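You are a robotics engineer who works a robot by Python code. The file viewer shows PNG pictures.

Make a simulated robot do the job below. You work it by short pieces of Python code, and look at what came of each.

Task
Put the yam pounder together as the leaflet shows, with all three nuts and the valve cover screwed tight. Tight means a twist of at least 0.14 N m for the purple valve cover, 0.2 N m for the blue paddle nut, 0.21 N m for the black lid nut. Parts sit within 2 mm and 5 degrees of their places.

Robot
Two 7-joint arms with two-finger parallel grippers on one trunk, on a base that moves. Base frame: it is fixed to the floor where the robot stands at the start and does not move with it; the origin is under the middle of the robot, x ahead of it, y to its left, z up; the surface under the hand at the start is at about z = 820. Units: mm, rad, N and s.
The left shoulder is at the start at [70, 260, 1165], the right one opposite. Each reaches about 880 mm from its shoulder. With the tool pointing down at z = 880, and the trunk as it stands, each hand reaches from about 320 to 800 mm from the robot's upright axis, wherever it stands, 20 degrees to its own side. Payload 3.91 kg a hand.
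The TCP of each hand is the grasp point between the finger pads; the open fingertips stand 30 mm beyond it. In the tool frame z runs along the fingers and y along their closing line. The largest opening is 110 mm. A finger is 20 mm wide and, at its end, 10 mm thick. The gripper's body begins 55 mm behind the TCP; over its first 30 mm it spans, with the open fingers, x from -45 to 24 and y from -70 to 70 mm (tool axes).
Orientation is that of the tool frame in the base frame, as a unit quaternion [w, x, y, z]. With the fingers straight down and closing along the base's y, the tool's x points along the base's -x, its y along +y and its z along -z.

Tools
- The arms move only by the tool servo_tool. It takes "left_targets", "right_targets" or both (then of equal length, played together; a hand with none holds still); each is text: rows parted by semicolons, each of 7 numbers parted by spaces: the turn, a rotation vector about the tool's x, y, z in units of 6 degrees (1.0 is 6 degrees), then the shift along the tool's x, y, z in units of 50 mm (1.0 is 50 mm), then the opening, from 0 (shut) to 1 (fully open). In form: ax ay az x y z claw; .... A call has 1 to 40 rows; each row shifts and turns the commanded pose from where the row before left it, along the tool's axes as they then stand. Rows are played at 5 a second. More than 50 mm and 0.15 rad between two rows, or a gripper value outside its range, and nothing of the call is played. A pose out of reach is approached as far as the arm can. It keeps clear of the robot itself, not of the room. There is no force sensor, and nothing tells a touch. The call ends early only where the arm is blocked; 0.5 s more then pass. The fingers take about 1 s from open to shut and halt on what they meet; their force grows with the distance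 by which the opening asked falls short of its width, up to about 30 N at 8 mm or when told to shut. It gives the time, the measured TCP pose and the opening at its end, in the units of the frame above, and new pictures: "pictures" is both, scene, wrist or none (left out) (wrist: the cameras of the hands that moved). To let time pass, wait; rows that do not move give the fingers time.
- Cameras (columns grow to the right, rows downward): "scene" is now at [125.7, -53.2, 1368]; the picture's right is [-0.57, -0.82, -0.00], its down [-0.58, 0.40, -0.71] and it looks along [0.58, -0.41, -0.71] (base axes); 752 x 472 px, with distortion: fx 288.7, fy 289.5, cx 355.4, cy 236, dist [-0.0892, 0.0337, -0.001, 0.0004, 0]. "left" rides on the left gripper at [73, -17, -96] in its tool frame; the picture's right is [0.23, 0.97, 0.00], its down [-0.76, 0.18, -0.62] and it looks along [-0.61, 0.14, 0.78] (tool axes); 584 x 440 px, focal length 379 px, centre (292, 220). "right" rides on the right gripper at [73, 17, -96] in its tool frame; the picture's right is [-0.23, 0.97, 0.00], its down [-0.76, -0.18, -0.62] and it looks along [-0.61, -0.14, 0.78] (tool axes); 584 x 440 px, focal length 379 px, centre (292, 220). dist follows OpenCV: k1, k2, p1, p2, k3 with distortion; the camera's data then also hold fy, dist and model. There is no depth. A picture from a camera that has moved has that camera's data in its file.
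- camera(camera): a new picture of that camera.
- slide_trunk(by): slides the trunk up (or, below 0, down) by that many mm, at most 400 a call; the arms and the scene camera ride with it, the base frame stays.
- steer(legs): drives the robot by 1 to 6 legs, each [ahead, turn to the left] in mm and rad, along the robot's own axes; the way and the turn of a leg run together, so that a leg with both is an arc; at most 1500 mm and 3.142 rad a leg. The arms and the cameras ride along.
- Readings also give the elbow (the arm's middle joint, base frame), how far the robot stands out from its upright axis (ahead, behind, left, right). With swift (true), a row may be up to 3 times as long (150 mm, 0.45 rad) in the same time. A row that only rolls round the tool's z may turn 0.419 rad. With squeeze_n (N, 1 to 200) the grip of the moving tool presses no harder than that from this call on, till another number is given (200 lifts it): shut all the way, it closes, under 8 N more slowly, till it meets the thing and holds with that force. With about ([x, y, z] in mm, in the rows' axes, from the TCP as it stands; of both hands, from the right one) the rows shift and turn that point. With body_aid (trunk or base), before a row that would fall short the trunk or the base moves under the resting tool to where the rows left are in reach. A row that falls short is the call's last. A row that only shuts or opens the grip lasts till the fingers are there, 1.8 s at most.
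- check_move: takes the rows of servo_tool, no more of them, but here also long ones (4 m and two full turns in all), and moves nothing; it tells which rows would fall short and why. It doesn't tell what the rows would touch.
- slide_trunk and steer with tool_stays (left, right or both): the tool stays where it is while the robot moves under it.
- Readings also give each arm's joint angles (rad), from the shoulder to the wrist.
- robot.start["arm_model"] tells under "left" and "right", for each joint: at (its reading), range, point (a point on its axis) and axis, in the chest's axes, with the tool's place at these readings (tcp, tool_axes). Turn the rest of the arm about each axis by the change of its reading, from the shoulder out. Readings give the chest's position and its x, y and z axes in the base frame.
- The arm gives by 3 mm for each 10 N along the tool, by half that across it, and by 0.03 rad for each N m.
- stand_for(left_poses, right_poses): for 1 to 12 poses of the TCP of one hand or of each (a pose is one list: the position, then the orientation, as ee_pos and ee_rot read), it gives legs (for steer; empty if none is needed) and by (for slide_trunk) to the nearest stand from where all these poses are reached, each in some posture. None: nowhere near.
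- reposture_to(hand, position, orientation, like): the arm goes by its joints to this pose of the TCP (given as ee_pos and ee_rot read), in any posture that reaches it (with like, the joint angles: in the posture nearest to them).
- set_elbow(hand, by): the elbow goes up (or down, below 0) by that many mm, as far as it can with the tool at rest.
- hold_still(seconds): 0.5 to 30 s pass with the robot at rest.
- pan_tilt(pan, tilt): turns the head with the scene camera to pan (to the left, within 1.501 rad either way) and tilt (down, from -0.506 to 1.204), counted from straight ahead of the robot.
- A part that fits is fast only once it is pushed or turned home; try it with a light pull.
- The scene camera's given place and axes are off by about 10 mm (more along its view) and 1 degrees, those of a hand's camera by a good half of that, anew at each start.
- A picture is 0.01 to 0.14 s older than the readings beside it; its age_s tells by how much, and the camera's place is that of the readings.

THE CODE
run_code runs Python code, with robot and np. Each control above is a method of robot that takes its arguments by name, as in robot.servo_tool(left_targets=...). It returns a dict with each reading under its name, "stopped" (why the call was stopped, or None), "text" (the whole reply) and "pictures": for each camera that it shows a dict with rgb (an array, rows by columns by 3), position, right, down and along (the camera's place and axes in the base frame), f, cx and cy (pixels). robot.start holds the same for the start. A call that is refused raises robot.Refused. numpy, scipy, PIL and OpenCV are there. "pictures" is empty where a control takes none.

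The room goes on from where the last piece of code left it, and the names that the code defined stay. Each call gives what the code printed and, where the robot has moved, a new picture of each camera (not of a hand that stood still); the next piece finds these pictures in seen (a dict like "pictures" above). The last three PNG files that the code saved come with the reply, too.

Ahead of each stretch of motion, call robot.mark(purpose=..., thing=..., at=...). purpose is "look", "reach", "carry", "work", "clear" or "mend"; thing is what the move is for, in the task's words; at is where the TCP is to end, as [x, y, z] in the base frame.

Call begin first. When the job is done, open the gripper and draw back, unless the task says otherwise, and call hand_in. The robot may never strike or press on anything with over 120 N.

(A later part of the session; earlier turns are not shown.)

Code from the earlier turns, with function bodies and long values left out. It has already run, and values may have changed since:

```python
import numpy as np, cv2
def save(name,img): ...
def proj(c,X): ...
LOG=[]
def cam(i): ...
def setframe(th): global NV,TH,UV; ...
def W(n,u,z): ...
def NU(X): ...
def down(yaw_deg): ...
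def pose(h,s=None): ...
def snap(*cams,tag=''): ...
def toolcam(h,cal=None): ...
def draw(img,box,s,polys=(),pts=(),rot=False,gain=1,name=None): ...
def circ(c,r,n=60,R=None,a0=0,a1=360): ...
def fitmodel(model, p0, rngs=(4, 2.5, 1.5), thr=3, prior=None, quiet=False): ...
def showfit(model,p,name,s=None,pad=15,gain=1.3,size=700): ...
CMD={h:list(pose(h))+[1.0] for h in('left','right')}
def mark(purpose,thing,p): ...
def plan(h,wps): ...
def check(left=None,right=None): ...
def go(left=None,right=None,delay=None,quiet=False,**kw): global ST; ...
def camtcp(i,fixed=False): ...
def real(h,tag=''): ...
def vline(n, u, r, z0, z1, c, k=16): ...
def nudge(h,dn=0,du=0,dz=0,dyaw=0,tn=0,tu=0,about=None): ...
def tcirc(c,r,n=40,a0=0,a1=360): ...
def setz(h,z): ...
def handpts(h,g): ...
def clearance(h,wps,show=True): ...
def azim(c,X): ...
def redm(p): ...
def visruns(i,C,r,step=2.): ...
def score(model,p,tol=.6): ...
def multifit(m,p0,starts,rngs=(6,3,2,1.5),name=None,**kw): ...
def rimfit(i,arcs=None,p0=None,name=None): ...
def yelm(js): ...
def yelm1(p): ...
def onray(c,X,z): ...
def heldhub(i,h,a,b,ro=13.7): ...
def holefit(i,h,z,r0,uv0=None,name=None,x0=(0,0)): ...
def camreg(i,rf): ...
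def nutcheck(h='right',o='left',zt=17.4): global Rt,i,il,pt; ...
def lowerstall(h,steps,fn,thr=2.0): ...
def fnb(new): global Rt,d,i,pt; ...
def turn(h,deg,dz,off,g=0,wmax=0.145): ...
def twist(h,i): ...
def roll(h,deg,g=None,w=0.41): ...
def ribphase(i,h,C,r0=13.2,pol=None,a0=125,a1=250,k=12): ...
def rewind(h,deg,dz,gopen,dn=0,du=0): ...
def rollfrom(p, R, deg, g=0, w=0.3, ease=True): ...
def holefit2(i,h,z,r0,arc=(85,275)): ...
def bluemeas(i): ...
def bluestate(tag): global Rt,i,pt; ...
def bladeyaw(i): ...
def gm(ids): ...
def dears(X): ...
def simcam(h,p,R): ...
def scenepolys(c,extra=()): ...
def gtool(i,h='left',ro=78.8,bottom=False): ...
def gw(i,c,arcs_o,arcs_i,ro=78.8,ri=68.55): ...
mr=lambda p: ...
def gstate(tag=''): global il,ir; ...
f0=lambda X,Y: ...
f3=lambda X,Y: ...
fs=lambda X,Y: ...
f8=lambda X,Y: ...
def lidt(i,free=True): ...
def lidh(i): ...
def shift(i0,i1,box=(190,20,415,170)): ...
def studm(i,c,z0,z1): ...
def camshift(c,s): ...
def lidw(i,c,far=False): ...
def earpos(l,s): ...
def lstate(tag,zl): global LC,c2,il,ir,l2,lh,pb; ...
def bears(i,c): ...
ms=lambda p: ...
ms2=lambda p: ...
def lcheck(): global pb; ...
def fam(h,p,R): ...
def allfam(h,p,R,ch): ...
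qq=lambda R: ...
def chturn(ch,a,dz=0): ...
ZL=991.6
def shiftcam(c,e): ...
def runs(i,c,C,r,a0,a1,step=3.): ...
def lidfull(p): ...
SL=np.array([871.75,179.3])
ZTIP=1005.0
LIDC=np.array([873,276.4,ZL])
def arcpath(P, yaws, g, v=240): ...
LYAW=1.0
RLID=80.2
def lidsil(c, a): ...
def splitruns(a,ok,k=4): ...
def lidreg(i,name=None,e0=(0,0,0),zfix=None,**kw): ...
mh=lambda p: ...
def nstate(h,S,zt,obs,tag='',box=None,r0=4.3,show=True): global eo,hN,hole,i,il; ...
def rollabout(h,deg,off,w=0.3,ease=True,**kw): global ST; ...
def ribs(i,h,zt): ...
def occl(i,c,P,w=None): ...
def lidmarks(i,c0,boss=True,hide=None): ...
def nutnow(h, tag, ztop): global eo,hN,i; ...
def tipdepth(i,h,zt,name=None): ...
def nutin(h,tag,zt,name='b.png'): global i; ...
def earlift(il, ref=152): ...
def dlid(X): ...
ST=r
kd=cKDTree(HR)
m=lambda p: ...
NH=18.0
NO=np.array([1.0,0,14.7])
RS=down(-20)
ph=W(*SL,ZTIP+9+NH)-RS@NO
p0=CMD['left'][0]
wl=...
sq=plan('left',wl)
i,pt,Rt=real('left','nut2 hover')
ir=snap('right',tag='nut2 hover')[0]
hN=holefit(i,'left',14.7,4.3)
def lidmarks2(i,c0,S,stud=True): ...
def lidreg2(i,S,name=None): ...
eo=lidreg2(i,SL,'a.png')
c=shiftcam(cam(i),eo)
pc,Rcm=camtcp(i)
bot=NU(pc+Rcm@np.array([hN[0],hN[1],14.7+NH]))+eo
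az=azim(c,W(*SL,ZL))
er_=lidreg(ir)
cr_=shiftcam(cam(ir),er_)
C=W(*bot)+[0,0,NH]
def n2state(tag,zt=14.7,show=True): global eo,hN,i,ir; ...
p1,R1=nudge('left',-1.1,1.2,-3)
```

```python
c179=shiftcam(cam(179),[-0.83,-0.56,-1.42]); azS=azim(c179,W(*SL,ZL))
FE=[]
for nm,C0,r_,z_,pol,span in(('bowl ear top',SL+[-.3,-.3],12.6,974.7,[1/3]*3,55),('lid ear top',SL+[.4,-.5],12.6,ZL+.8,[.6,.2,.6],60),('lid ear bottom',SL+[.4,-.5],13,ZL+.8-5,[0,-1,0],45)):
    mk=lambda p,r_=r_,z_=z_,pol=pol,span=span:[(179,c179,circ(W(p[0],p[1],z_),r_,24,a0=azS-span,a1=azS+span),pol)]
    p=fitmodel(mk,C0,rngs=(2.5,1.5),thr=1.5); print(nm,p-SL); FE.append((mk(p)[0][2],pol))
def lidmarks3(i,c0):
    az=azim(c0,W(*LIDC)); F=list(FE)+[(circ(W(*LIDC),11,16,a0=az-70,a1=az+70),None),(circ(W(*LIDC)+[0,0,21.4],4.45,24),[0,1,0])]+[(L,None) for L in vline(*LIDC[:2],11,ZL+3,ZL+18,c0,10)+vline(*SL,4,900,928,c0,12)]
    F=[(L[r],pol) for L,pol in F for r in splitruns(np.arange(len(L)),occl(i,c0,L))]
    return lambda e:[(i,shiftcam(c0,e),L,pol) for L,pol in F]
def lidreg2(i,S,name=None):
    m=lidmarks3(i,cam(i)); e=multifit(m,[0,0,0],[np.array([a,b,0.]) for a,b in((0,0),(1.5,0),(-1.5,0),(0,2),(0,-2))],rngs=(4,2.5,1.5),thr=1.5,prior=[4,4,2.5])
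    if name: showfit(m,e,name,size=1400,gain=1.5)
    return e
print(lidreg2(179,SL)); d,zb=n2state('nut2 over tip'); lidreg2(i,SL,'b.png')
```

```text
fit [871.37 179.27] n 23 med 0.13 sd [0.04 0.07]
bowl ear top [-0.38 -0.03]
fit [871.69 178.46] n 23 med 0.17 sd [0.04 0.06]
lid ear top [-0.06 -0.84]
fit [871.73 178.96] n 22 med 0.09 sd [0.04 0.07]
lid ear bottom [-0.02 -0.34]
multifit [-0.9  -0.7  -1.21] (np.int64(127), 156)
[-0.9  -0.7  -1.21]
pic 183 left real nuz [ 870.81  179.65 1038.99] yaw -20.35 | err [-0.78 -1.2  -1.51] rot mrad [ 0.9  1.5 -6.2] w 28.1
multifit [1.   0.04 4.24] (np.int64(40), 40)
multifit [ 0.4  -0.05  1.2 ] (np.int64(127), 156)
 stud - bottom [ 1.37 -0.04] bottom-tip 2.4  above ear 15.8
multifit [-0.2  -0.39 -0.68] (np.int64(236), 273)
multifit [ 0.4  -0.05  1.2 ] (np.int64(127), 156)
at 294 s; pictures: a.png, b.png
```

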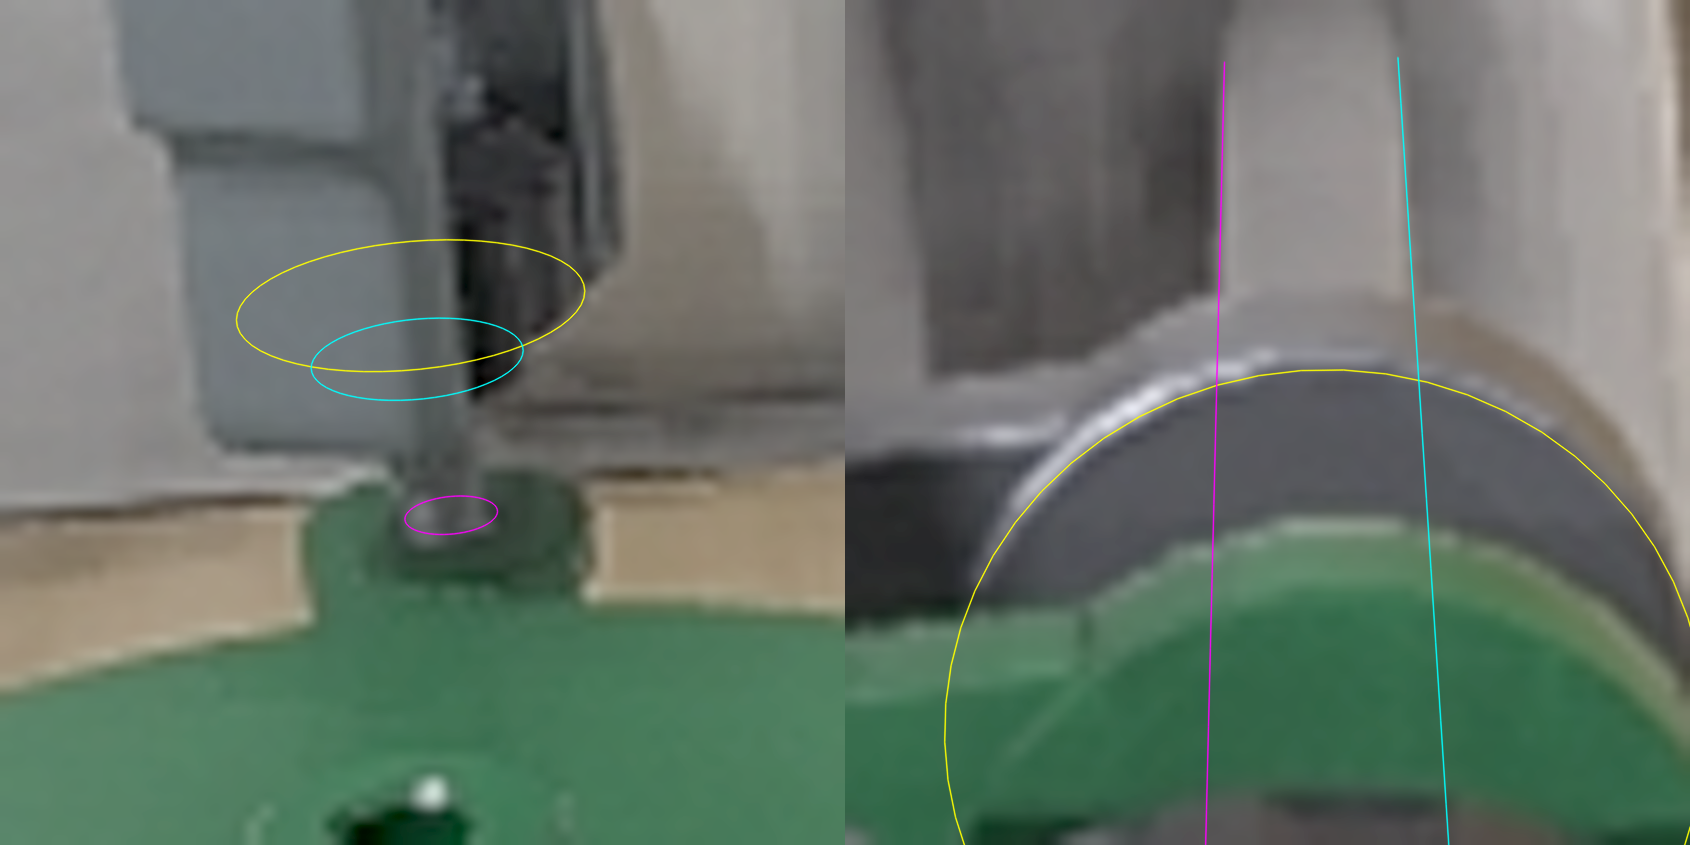

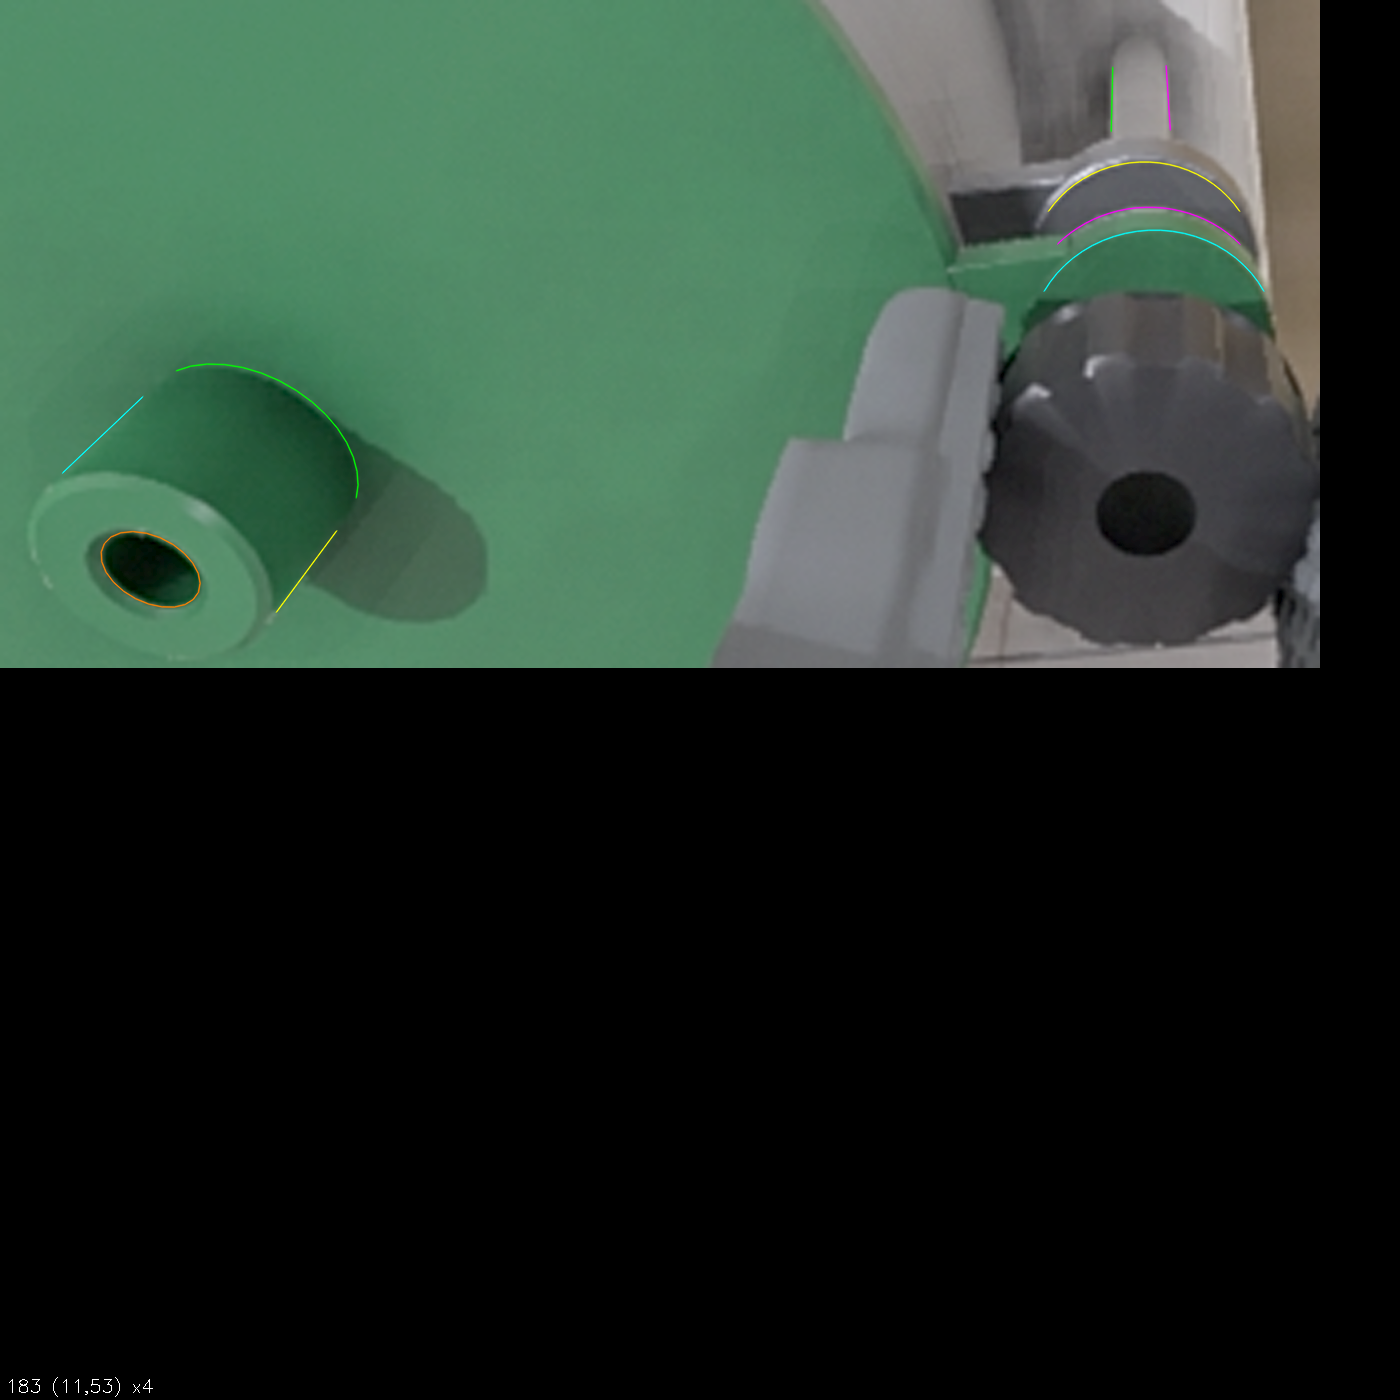

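```python
zc0=CMD['left'][0][2]; zb0=zb
p1,R1=nudge('left',0.7,0,-1.2)
go(left=[(p1,None,0,10),(p1-[0,0,6.3],None,0,12)],quiet=True)
d,zb=n2state('nut2 lowering'); lag=(zb-zb0)-(CMD['left'][0][2]-zc0); print('lowered',zc0-CMD['left'][0][2],'lag %.1f'%lag)
if lag<1.8:
    go(left=[(setz('left',CMD['left'][0][2]-6.8),None,0,15)],quiet=True)
    d,zb=n2state('nut2 lowering'); lag=(zb-zb0)-(CMD['left'][0][2]-zc0); print('lowered',zc0-CMD['left'][0][2],'lag %.1f'%lag)
```

```text
pic 185 left real nuz [ 871.83  179.12 1032.96] yaw -20.33 | err [-0.45 -1.72 -0.04] rot mrad [-0.4  1.3 -5.7] w 28.1
multifit [0.98 0.02 4.23] (np.int64(40), 40)
multifit [0.48 0.45 0.34] (np.int64(125), 156)
 stud - bottom [0.55 0.02] bottom-tip -4.4  above ear 9.0
multifit [-0.22 -0.36 -0.59] (np.int64(235), 273)
lowered 7.5 lag 0.8
pic 187 left real nuz [ 871.55  179.17 1029.13] yaw -20.29 | err [-0.74 -1.67  2.93] rot mrad [ 0.7  2.5 -5. ] w 28.1
multifit [1.01 0.07 4.2 ] (np.int64(40), 40)
multifit [0.56 0.45 1.02] (np.int64(121), 156)
 stud - bottom [0.55 0.15] bottom-tip -7.8  above ear 5.6
multifit [-1.95 -1.16  0.36] (np.int64(234), 273)
lowered 14.299999999999955 lag 4.1
at 296 s; pictures: scene, left, a.png
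```

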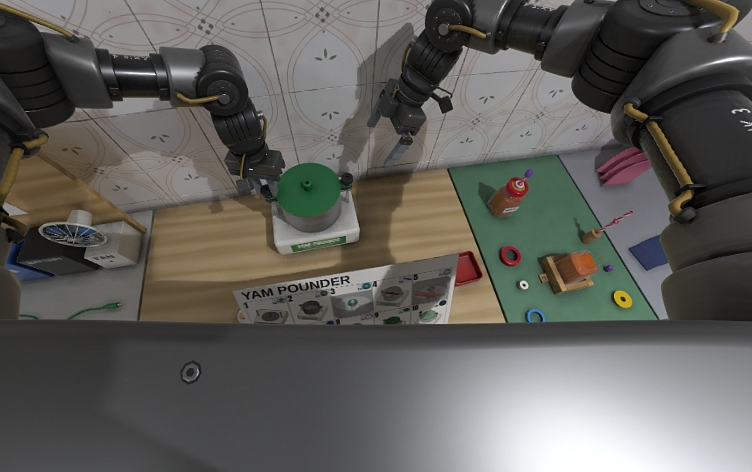

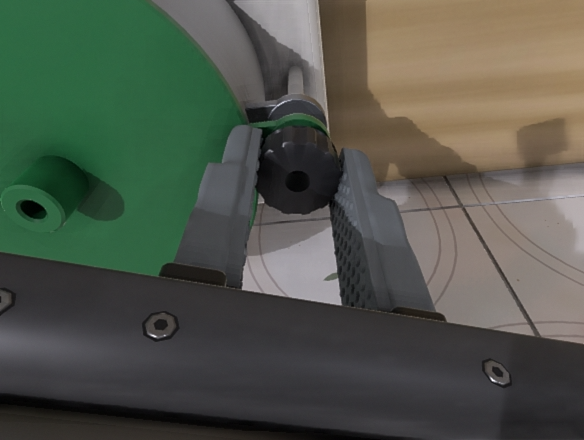

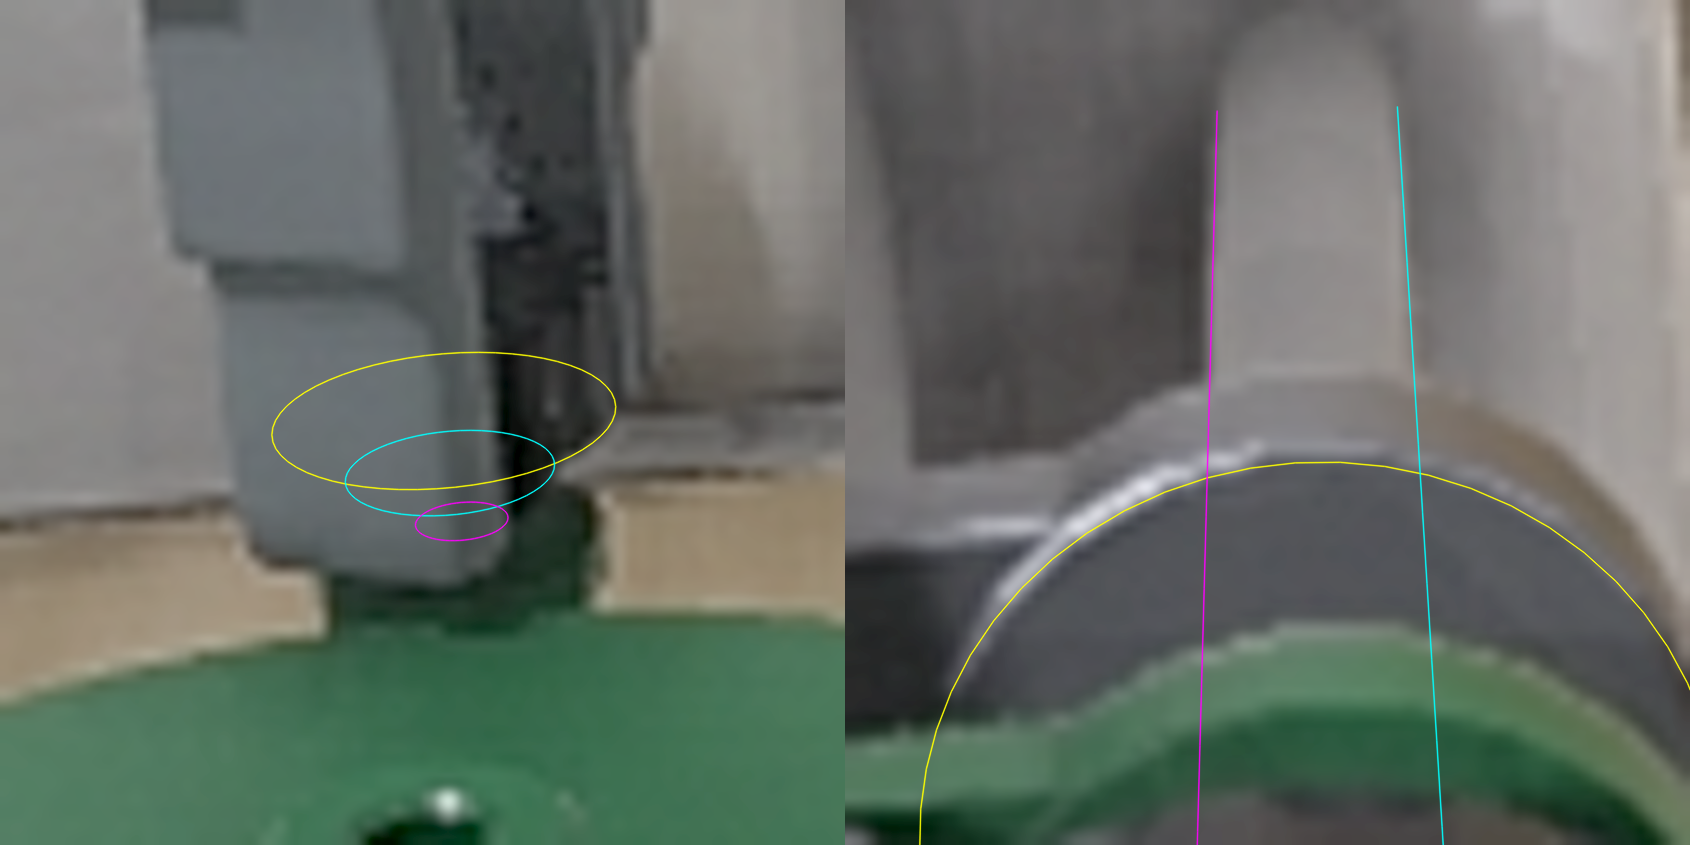

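```python
p0,R0,_=CMD['left']; w=rollfrom(p0,R0,-300)
clearance('left',w); print('to right hand',min(kd.query(p+handpts('left',.37)@R.T)[0].min() for p,R,g in plan('left',w)))
print('ribs',ribphase(i,'left',[1.0,0.05,15],r0=14.1,a0=125,a1=225)); z0=NU(pose('left')[0])[2]
mark('work','second black lid nut',p0-[0,0,2])
r=rollabout('left',-300,(1.0,0.05),w=0.28)
i,pt,Rt=real('left','nut2 stroke 1'); hN=holefit(i,'left',14.7,4.3); eo=lidreg(i); pc,Rcm=camtcp(i)
print('hole',NU(pc+Rcm@np.array([hN[0],hN[1],14.7]))+eo,'ribs',ribphase(i,'left',[hN[0],hN[1],15],r0=14.1,a0=125,a1=225)); twist('left',i)
p0,R0,_=CMD['left']; print('cmd pivot',NU(p0+R0@np.array([1.0,0.05,0])))
```

```text
left 19 rows; clear: leaflet 145 arm 227 wall 17 studs 4 base 96 bowl 12 table 177 | joints 0.02 j7 0.55 ok 1 end q [ 1.81  0.24 -2.55  1.72 -0.64  0.12 -2.42]
to right hand 143.94226058332447
ribs (np.float64(3.6), np.float64(0.36))
left nuz [ 872.64  177.6  1029.2 ] yaw 40.14 w 28.1 | err nuz [ 0.47 -2.25  3.  ] rot(mrad) [0.  0.  2.5] | q [ 1.66  0.39 -2.21  1.68 -0.96  0.02 -2.57] elb [ 814.   -7. 1429.]
clock 300.1 chest z 1414.0 stopped None
pic 189 left real nuz [ 871.74  177.74 1028.68] yaw 40.12 | err [-0.43 -2.11  2.48] rot mrad [ 0.3 -1.2  2.2] w 28.1
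multifit [1.06 0.06 4.23] (np.int64(40), 40)
multifit [0.44 1.84 0.6 ] (np.int64(56), 58)
hole [ 871.08  180.24 1014.46] ribs (np.float64(3.1), np.float64(0.39))
   twist lag mrad: camera 2.1 reading 2.5  j7 -2.567  width 28.1
cmd pivot [ 871.37  180.45 1026.2 ]
at 300 s; pictures: scene, left
```

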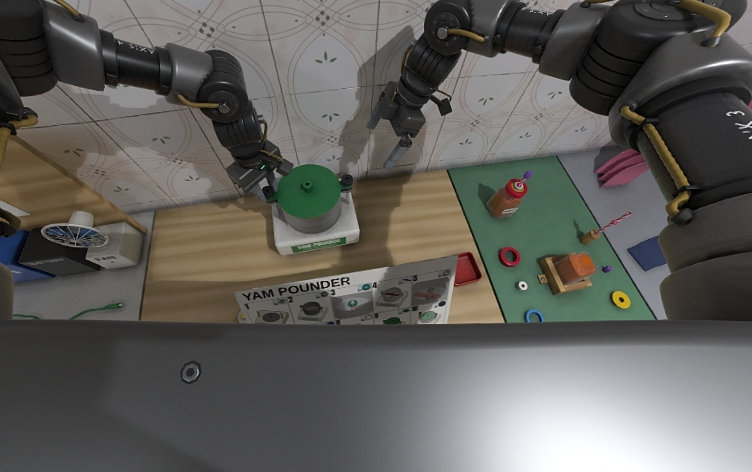

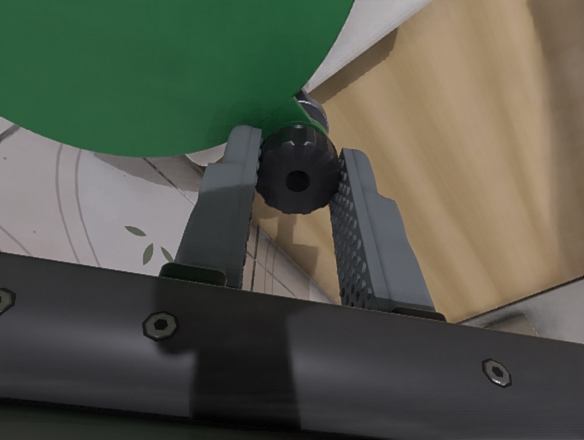

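```python
def lnut(tag,ztop):
    global i,hN,eo
    i,pt,Rt=real('left',tag); eo=lidreg(i); pc,Rcm=camtcp(i); zt=pc[2]+eo[2]-ztop
    c=toolcam('left'); az=np.degrees(np.arctan2(c['position'][1],c['position'][0]))+180; hN=holefit2(i,'left',zt,4.25,arc=(az-95,az+95))
    cc=shiftcam(cam(i),eo); X=pc+W(*eo)+Rcm@np.array([hN[0],hN[1],zt]); o=np.array(cc['position']); dd=X-o; S=np.array([871.1,180.0]); t=((W(*S,0)-o)[:2]@dd[:2])/(dd[:2]@dd[:2]); Y=o+t*dd
    print(' tcp z %.1f; nut top z %.2f, in tool'%(pc[2]+eo[2],Y[2]),Rcm.T@(Y-pc-W(*eo)),'ribs',ribphase(i,'left',[hN[0],hN[1],zt+.3],r0=14.1,a0=125,a1=225)); twist('left',i); return Y[2],zt
zn=1014.3
for k,zc in((2,1027.8),(3,1026.8),(4,1025.9)):
    tgt=np.array([871.35,180.3,zc])-NU(CMD['left'][0])
    w,p1,R1=rewind('left',300,tgt[2],0.37,tgt[0],tgt[1]); w+=rollfrom(p1,R1,-300)
    mark('work','second black lid nut',p1)
    r=go(left=w,quiet=True,squeeze_n=16); zn,zt=lnut('nut2 stroke %d'%k,1014.3-1.04*(k-1))
    if r['stopped']: break
td,_=tipdepth(i,'left',zt,'b.png')
ir=snap('right')[0]; draw(LOG[ir]['rgb'],(220,100,460,300),7,[],gain=1.3,name='a.png',rot=True)
```

```text
pic 190 left real nuz [ 872.09  177.83 1027.12] yaw 39.79 | err [ 0.74 -2.47 -0.68] rot mrad [ 0.7  0.2 -3.6] w 28.6
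multifit [ 0.33  1.97 -0.59] (np.int64(50), 58)
multifit [ 0.63 -0.1 ] (np.int64(27), 30)
 tcp z 1026.5; nut top z 1013.73, in tool [ 0.93 -0.18 12.8 ] ribs (np.float64(1.7), np.float64(0.4))
   twist lag mrad: camera -3.7 reading -3.4  j7 -2.573  width 28.6
pic 191 left real nuz [ 871.19  179.52 1024.02] yaw 39.48 | err [-0.16 -0.78 -2.78] rot mrad [-4.4 -1.2 -9. ] w 28.6
multifit [-0.1   0.61  1.22] (np.int64(52), 58)
multifit [-0.24 -0.11] (np.int64(28), 30)
 tcp z 1025.0; nut top z 1012.32, in tool [-0.18 -0.12 12.66] ribs (np.float64(1.5), np.float64(0.35))
   twist lag mrad: camera -8.3 reading -11.6  j7 -2.571  width 28.6
pic 192 left real nuz [ 871.04  180.05 1023.35] yaw 40.00 | err [-0.31 -0.25 -2.55] rot mrad [-6.3 -1.7  0. ] w 28.6
multifit [ 0.86 -0.08  0.25] (np.int64(50), 57)
multifit [-0.37 -0.15] (np.int64(26), 30)
 tcp z 1023.4; nut top z 1011.90, in tool [ 0.09 -0.26 11.52] ribs (np.float64(1.6), np.float64(0.38))
   twist lag mrad: camera -0.1 reading 0.6  j7 -2.564  width 28.6
multifit [-0.31 -0.16] (np.int64(24), 30)
multifit [4.97] (np.int64(16), 16)
 tip depth 4.97 hole [-0.31 -0.16]
at 326 s; pictures: scene, left, b.png, a.png
```

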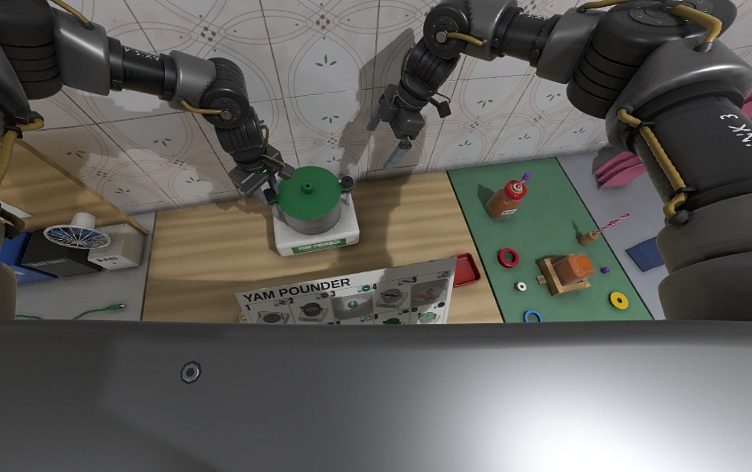

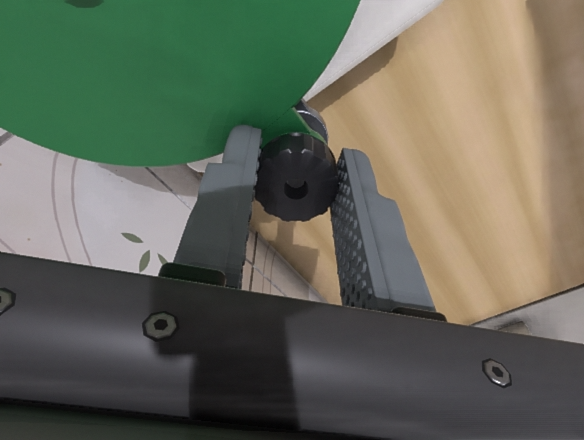

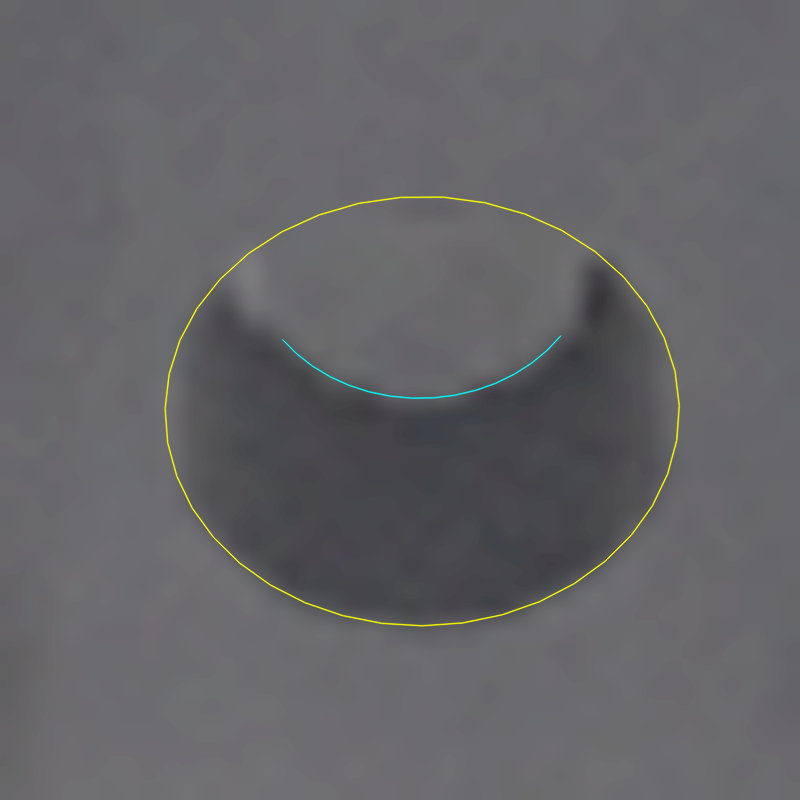

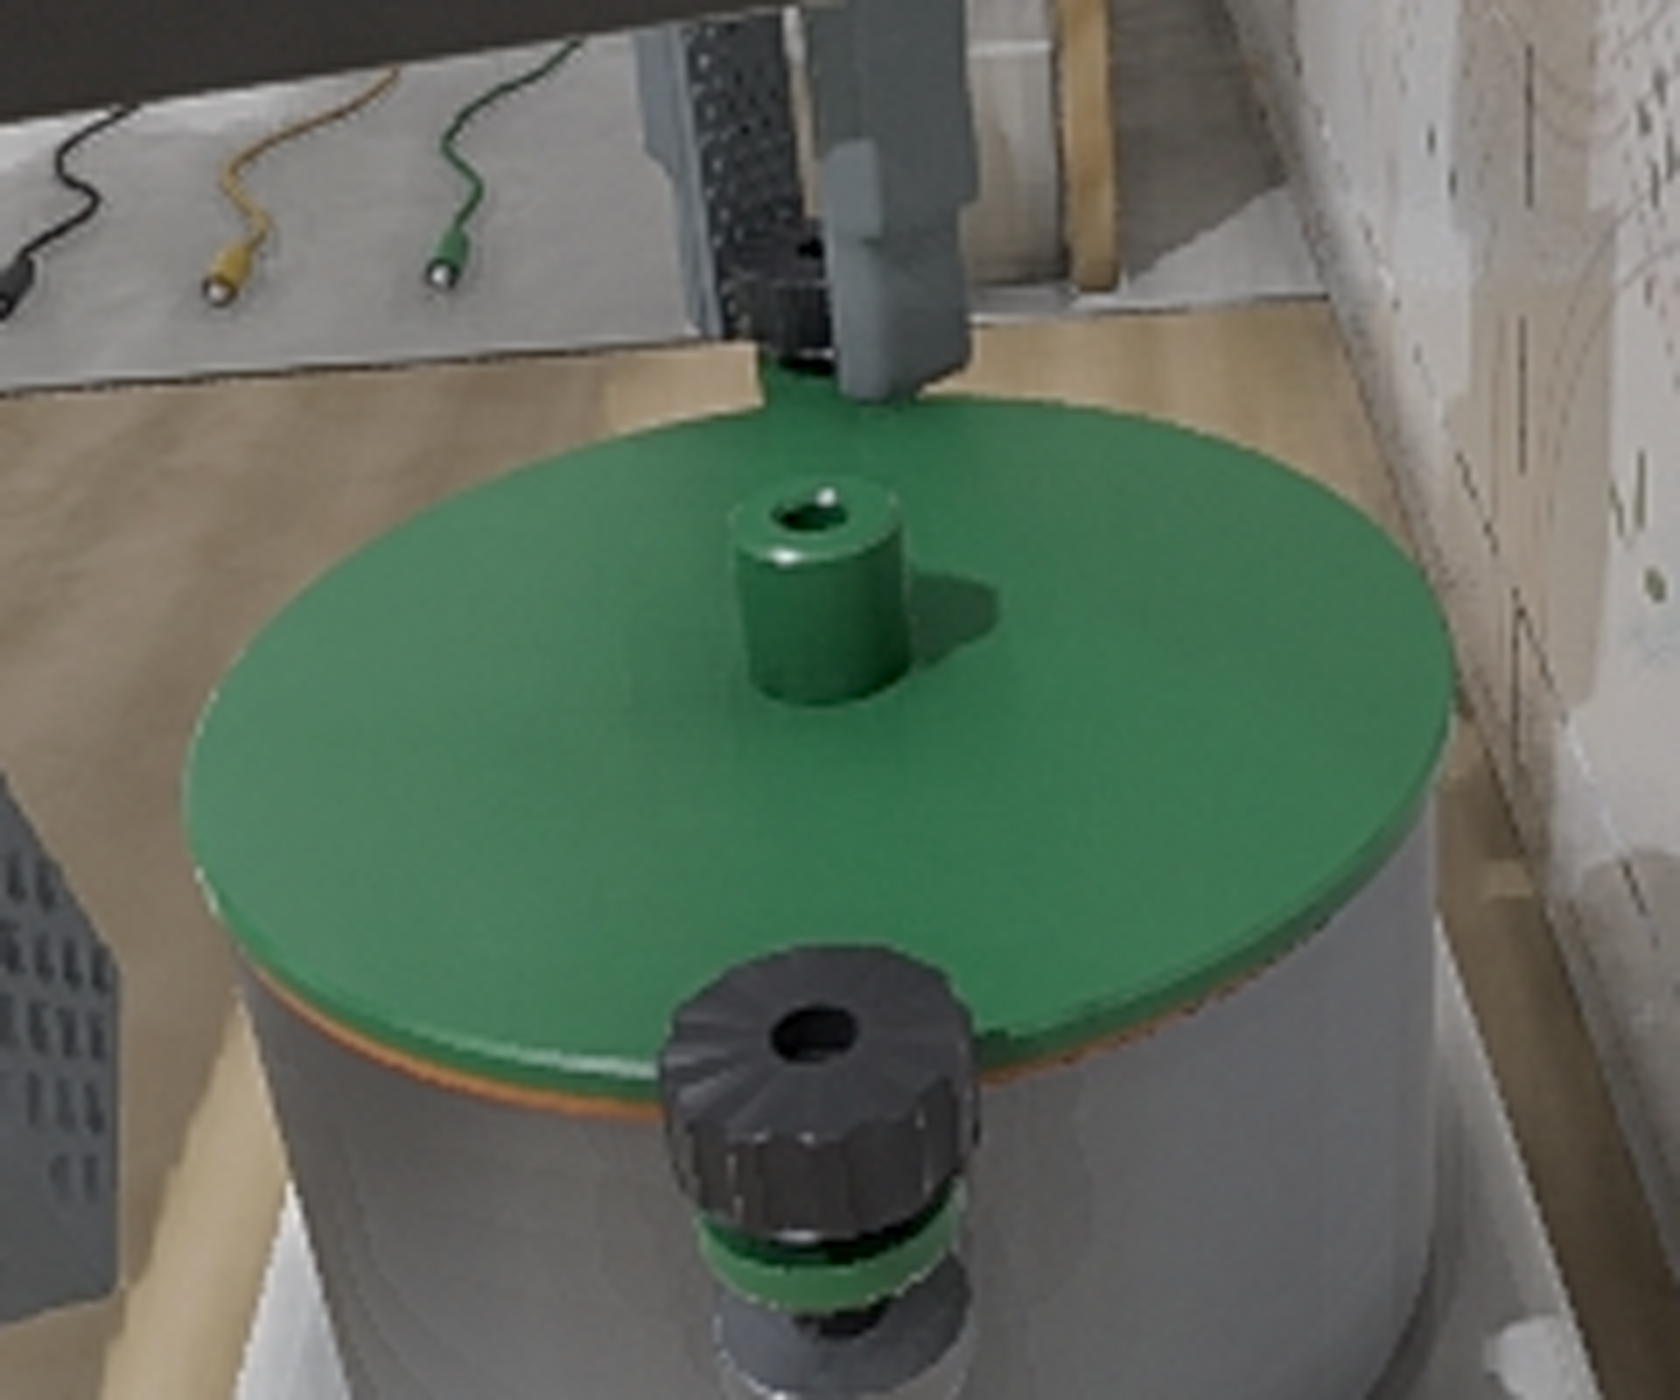

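```python
print('chest',ST['chest position'][2])
def lin(tag,zt,name='b.png'):
    global i
    i,pt,Rt=real('left',tag); zt=pt[2]-1009.7 if zt is None else zt; td,hh=tipdepth(i,'left',zt,name); rb=ribphase(i,'left',[hh[0],hh[1],zt+.3],r0=14.1,a0=125,a1=225); print(' ribs',rb); twist('left',i); return td,rb[0]
w,p1,R1=rewind('left',300,1.6,0.37); w+=rollfrom(p1,R1,-240,w=0.26)
mark('work','second black lid nut',p1)
r=go(left=w)
td,rb=lin('nut2 stroke 5',None)
ir=snap('right')[0]; draw(LOG[ir]['rgb'],(220,100,460,300),7,[],gain=1.3,name='a.png',rot=True)
```

```text
chest 1420.0
left nuz [ 870.88  179.2  1025.8 ] yaw 99.77 w 28.6 | err nuz [-0.47 -1.1  -1.7 ] rot(mrad) [-4.7  4.2 -4. ] | q [ 1.65  0.39 -2.22  1.69 -0.94  0.01 -1.52] elb [ 814.   -7. 1429.]
clock 334.9 chest z 1417.0 stopped None
pic 194 left real nuz [ 871.4   179.27 1025.28] yaw 99.88 | err [ 0.05 -1.03 -2.22] rot mrad [-8.   4.7 -2.1] w 28.6
multifit [-0.16 -0.2 ] (np.int64(29), 30)
multifit [4.04] (np.int64(16), 16)
 tip depth 4.04 hole [-0.16 -0.2 ]
 ribs (np.float64(0.6), np.float64(0.4))
   twist lag mrad: camera -1.7 reading -4.0  j7 -1.522  width 28.6
at 335 s; pictures: scene, left, b.png, a.png
```

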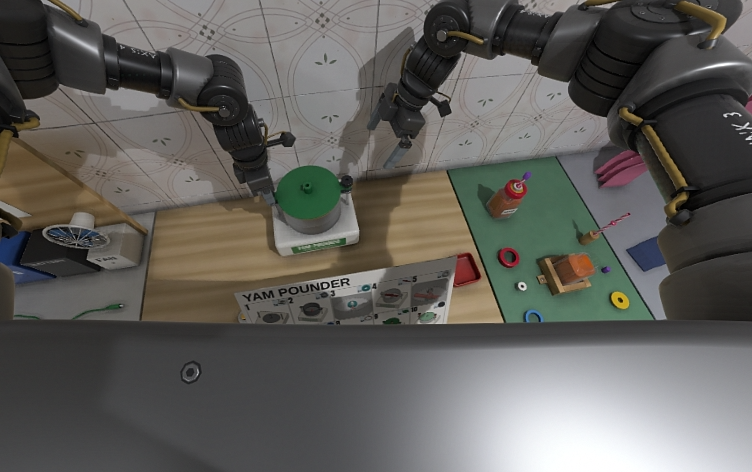

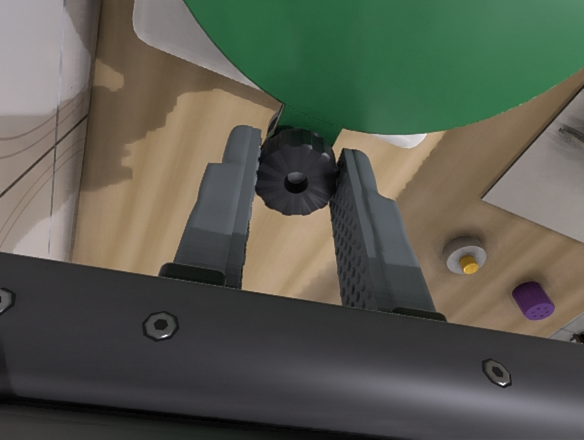

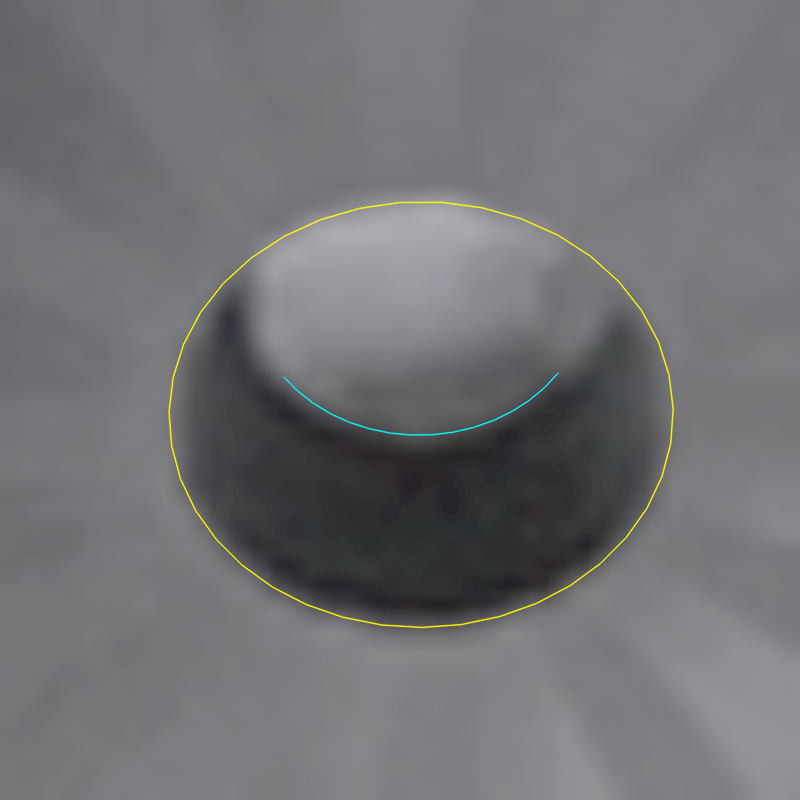

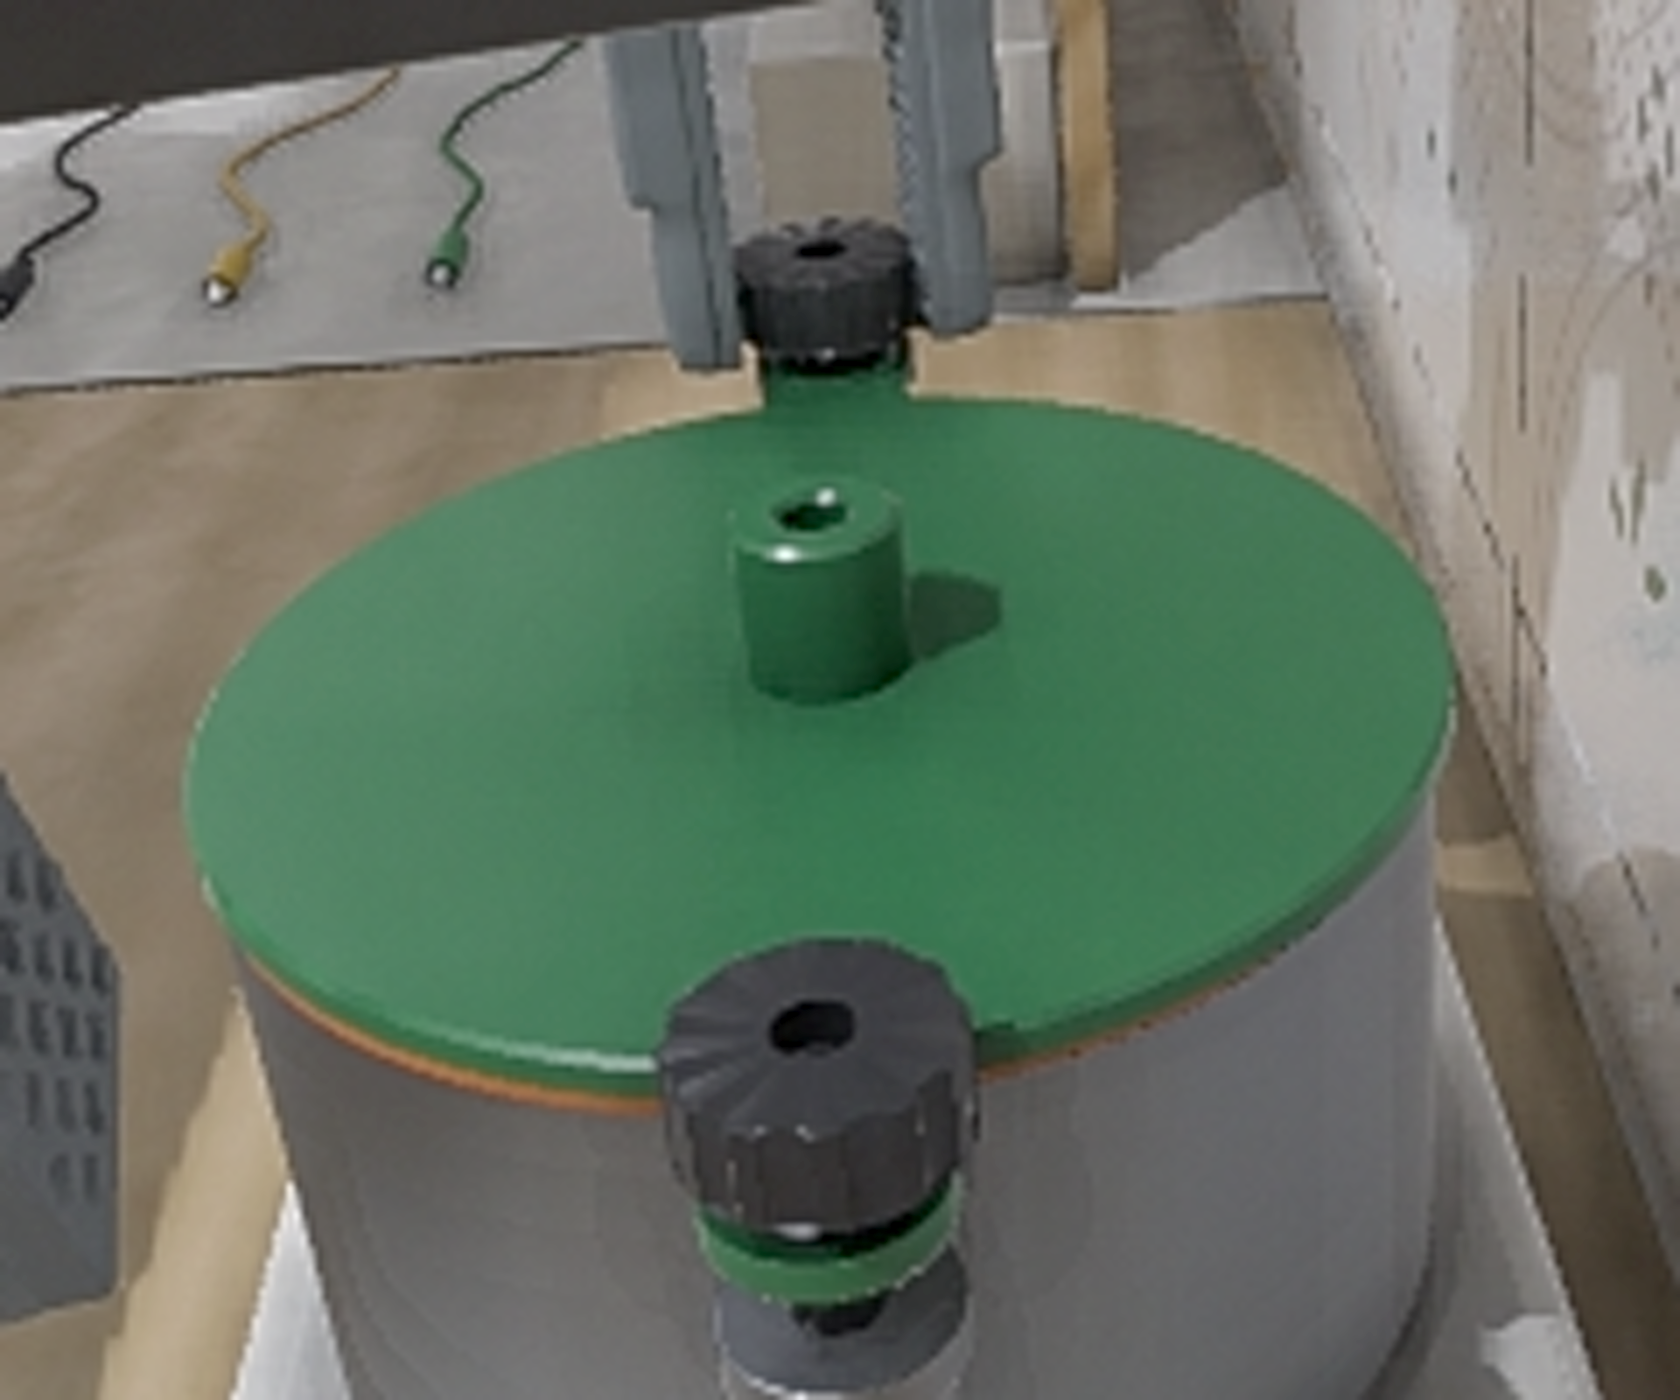

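```python
def tighten(h,deg,rb0,fn,**kw):
    p,R,g=CMD[h]; mark('work',THING,p)
    r=go(**{h:rollfrom(p,R,-deg,w=0.075,ease=False)},quiet=True,**kw)
    td,rb=fn(); slip=(rb0-rb+4)%30-4; print('  turned %d, slip %.1f, nut followed %.1f, tip depth %.2f'%(deg,slip,deg-slip,td)); return rb,slip
THING='second black lid nut'
fnL=lambda:lin('nut2 tighten',None)
rb,slip=tighten('left',20,rb,fnL,squeeze_n=200)
if slip<3: rb,slip=tighten('left',20,rb,fnL)
if slip<3: rb,slip=tighten('left',20,rb,fnL)
ir=snap('right')[0]; draw(LOG[ir]['rgb'],(220,100,460,300),7,[],gain=1.3,name='a.png',rot=True)
```

```text
pic 196 left real nuz [ 871.2   180.44 1026.69] yaw 80.21 | err [-0.15  0.14 -0.81] rot mrad [-7.3  2.1  3.6] w 28.0
multifit [-1.1   0.05] (np.int64(30), 30)
multifit [4.15] (np.int64(16), 16)
 tip depth 4.15 hole [-1.1   0.05]
 ribs (np.float64(0.0), np.float64(0.39))
   twist lag mrad: camera 3.8 reading 2.7  j7 -1.868  width 28.0
  turned 20, slip 0.6, nut followed 19.4, tip depth 4.15
pic 197 left real nuz [ 871.71  177.68 1026.49] yaw 60.58 | err [ 0.36 -2.62 -1.01] rot mrad [-5.2 -2.2 10.1] w 28.1
multifit [-0.14  0.03] (np.int64(26), 30)
multifit [4.08] (np.int64(16), 16)
 tip depth 4.08 hole [-0.14  0.03]
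 ribs (np.float64(-3.9), np.float64(0.39))
   twist lag mrad: camera 10.1 reading 10.4  j7 -2.215  width 28.1
  turned 20, slip 3.9, nut followed 16.1, tip depth 4.08
at 338 s; pictures: scene, left, b.png, a.png
```

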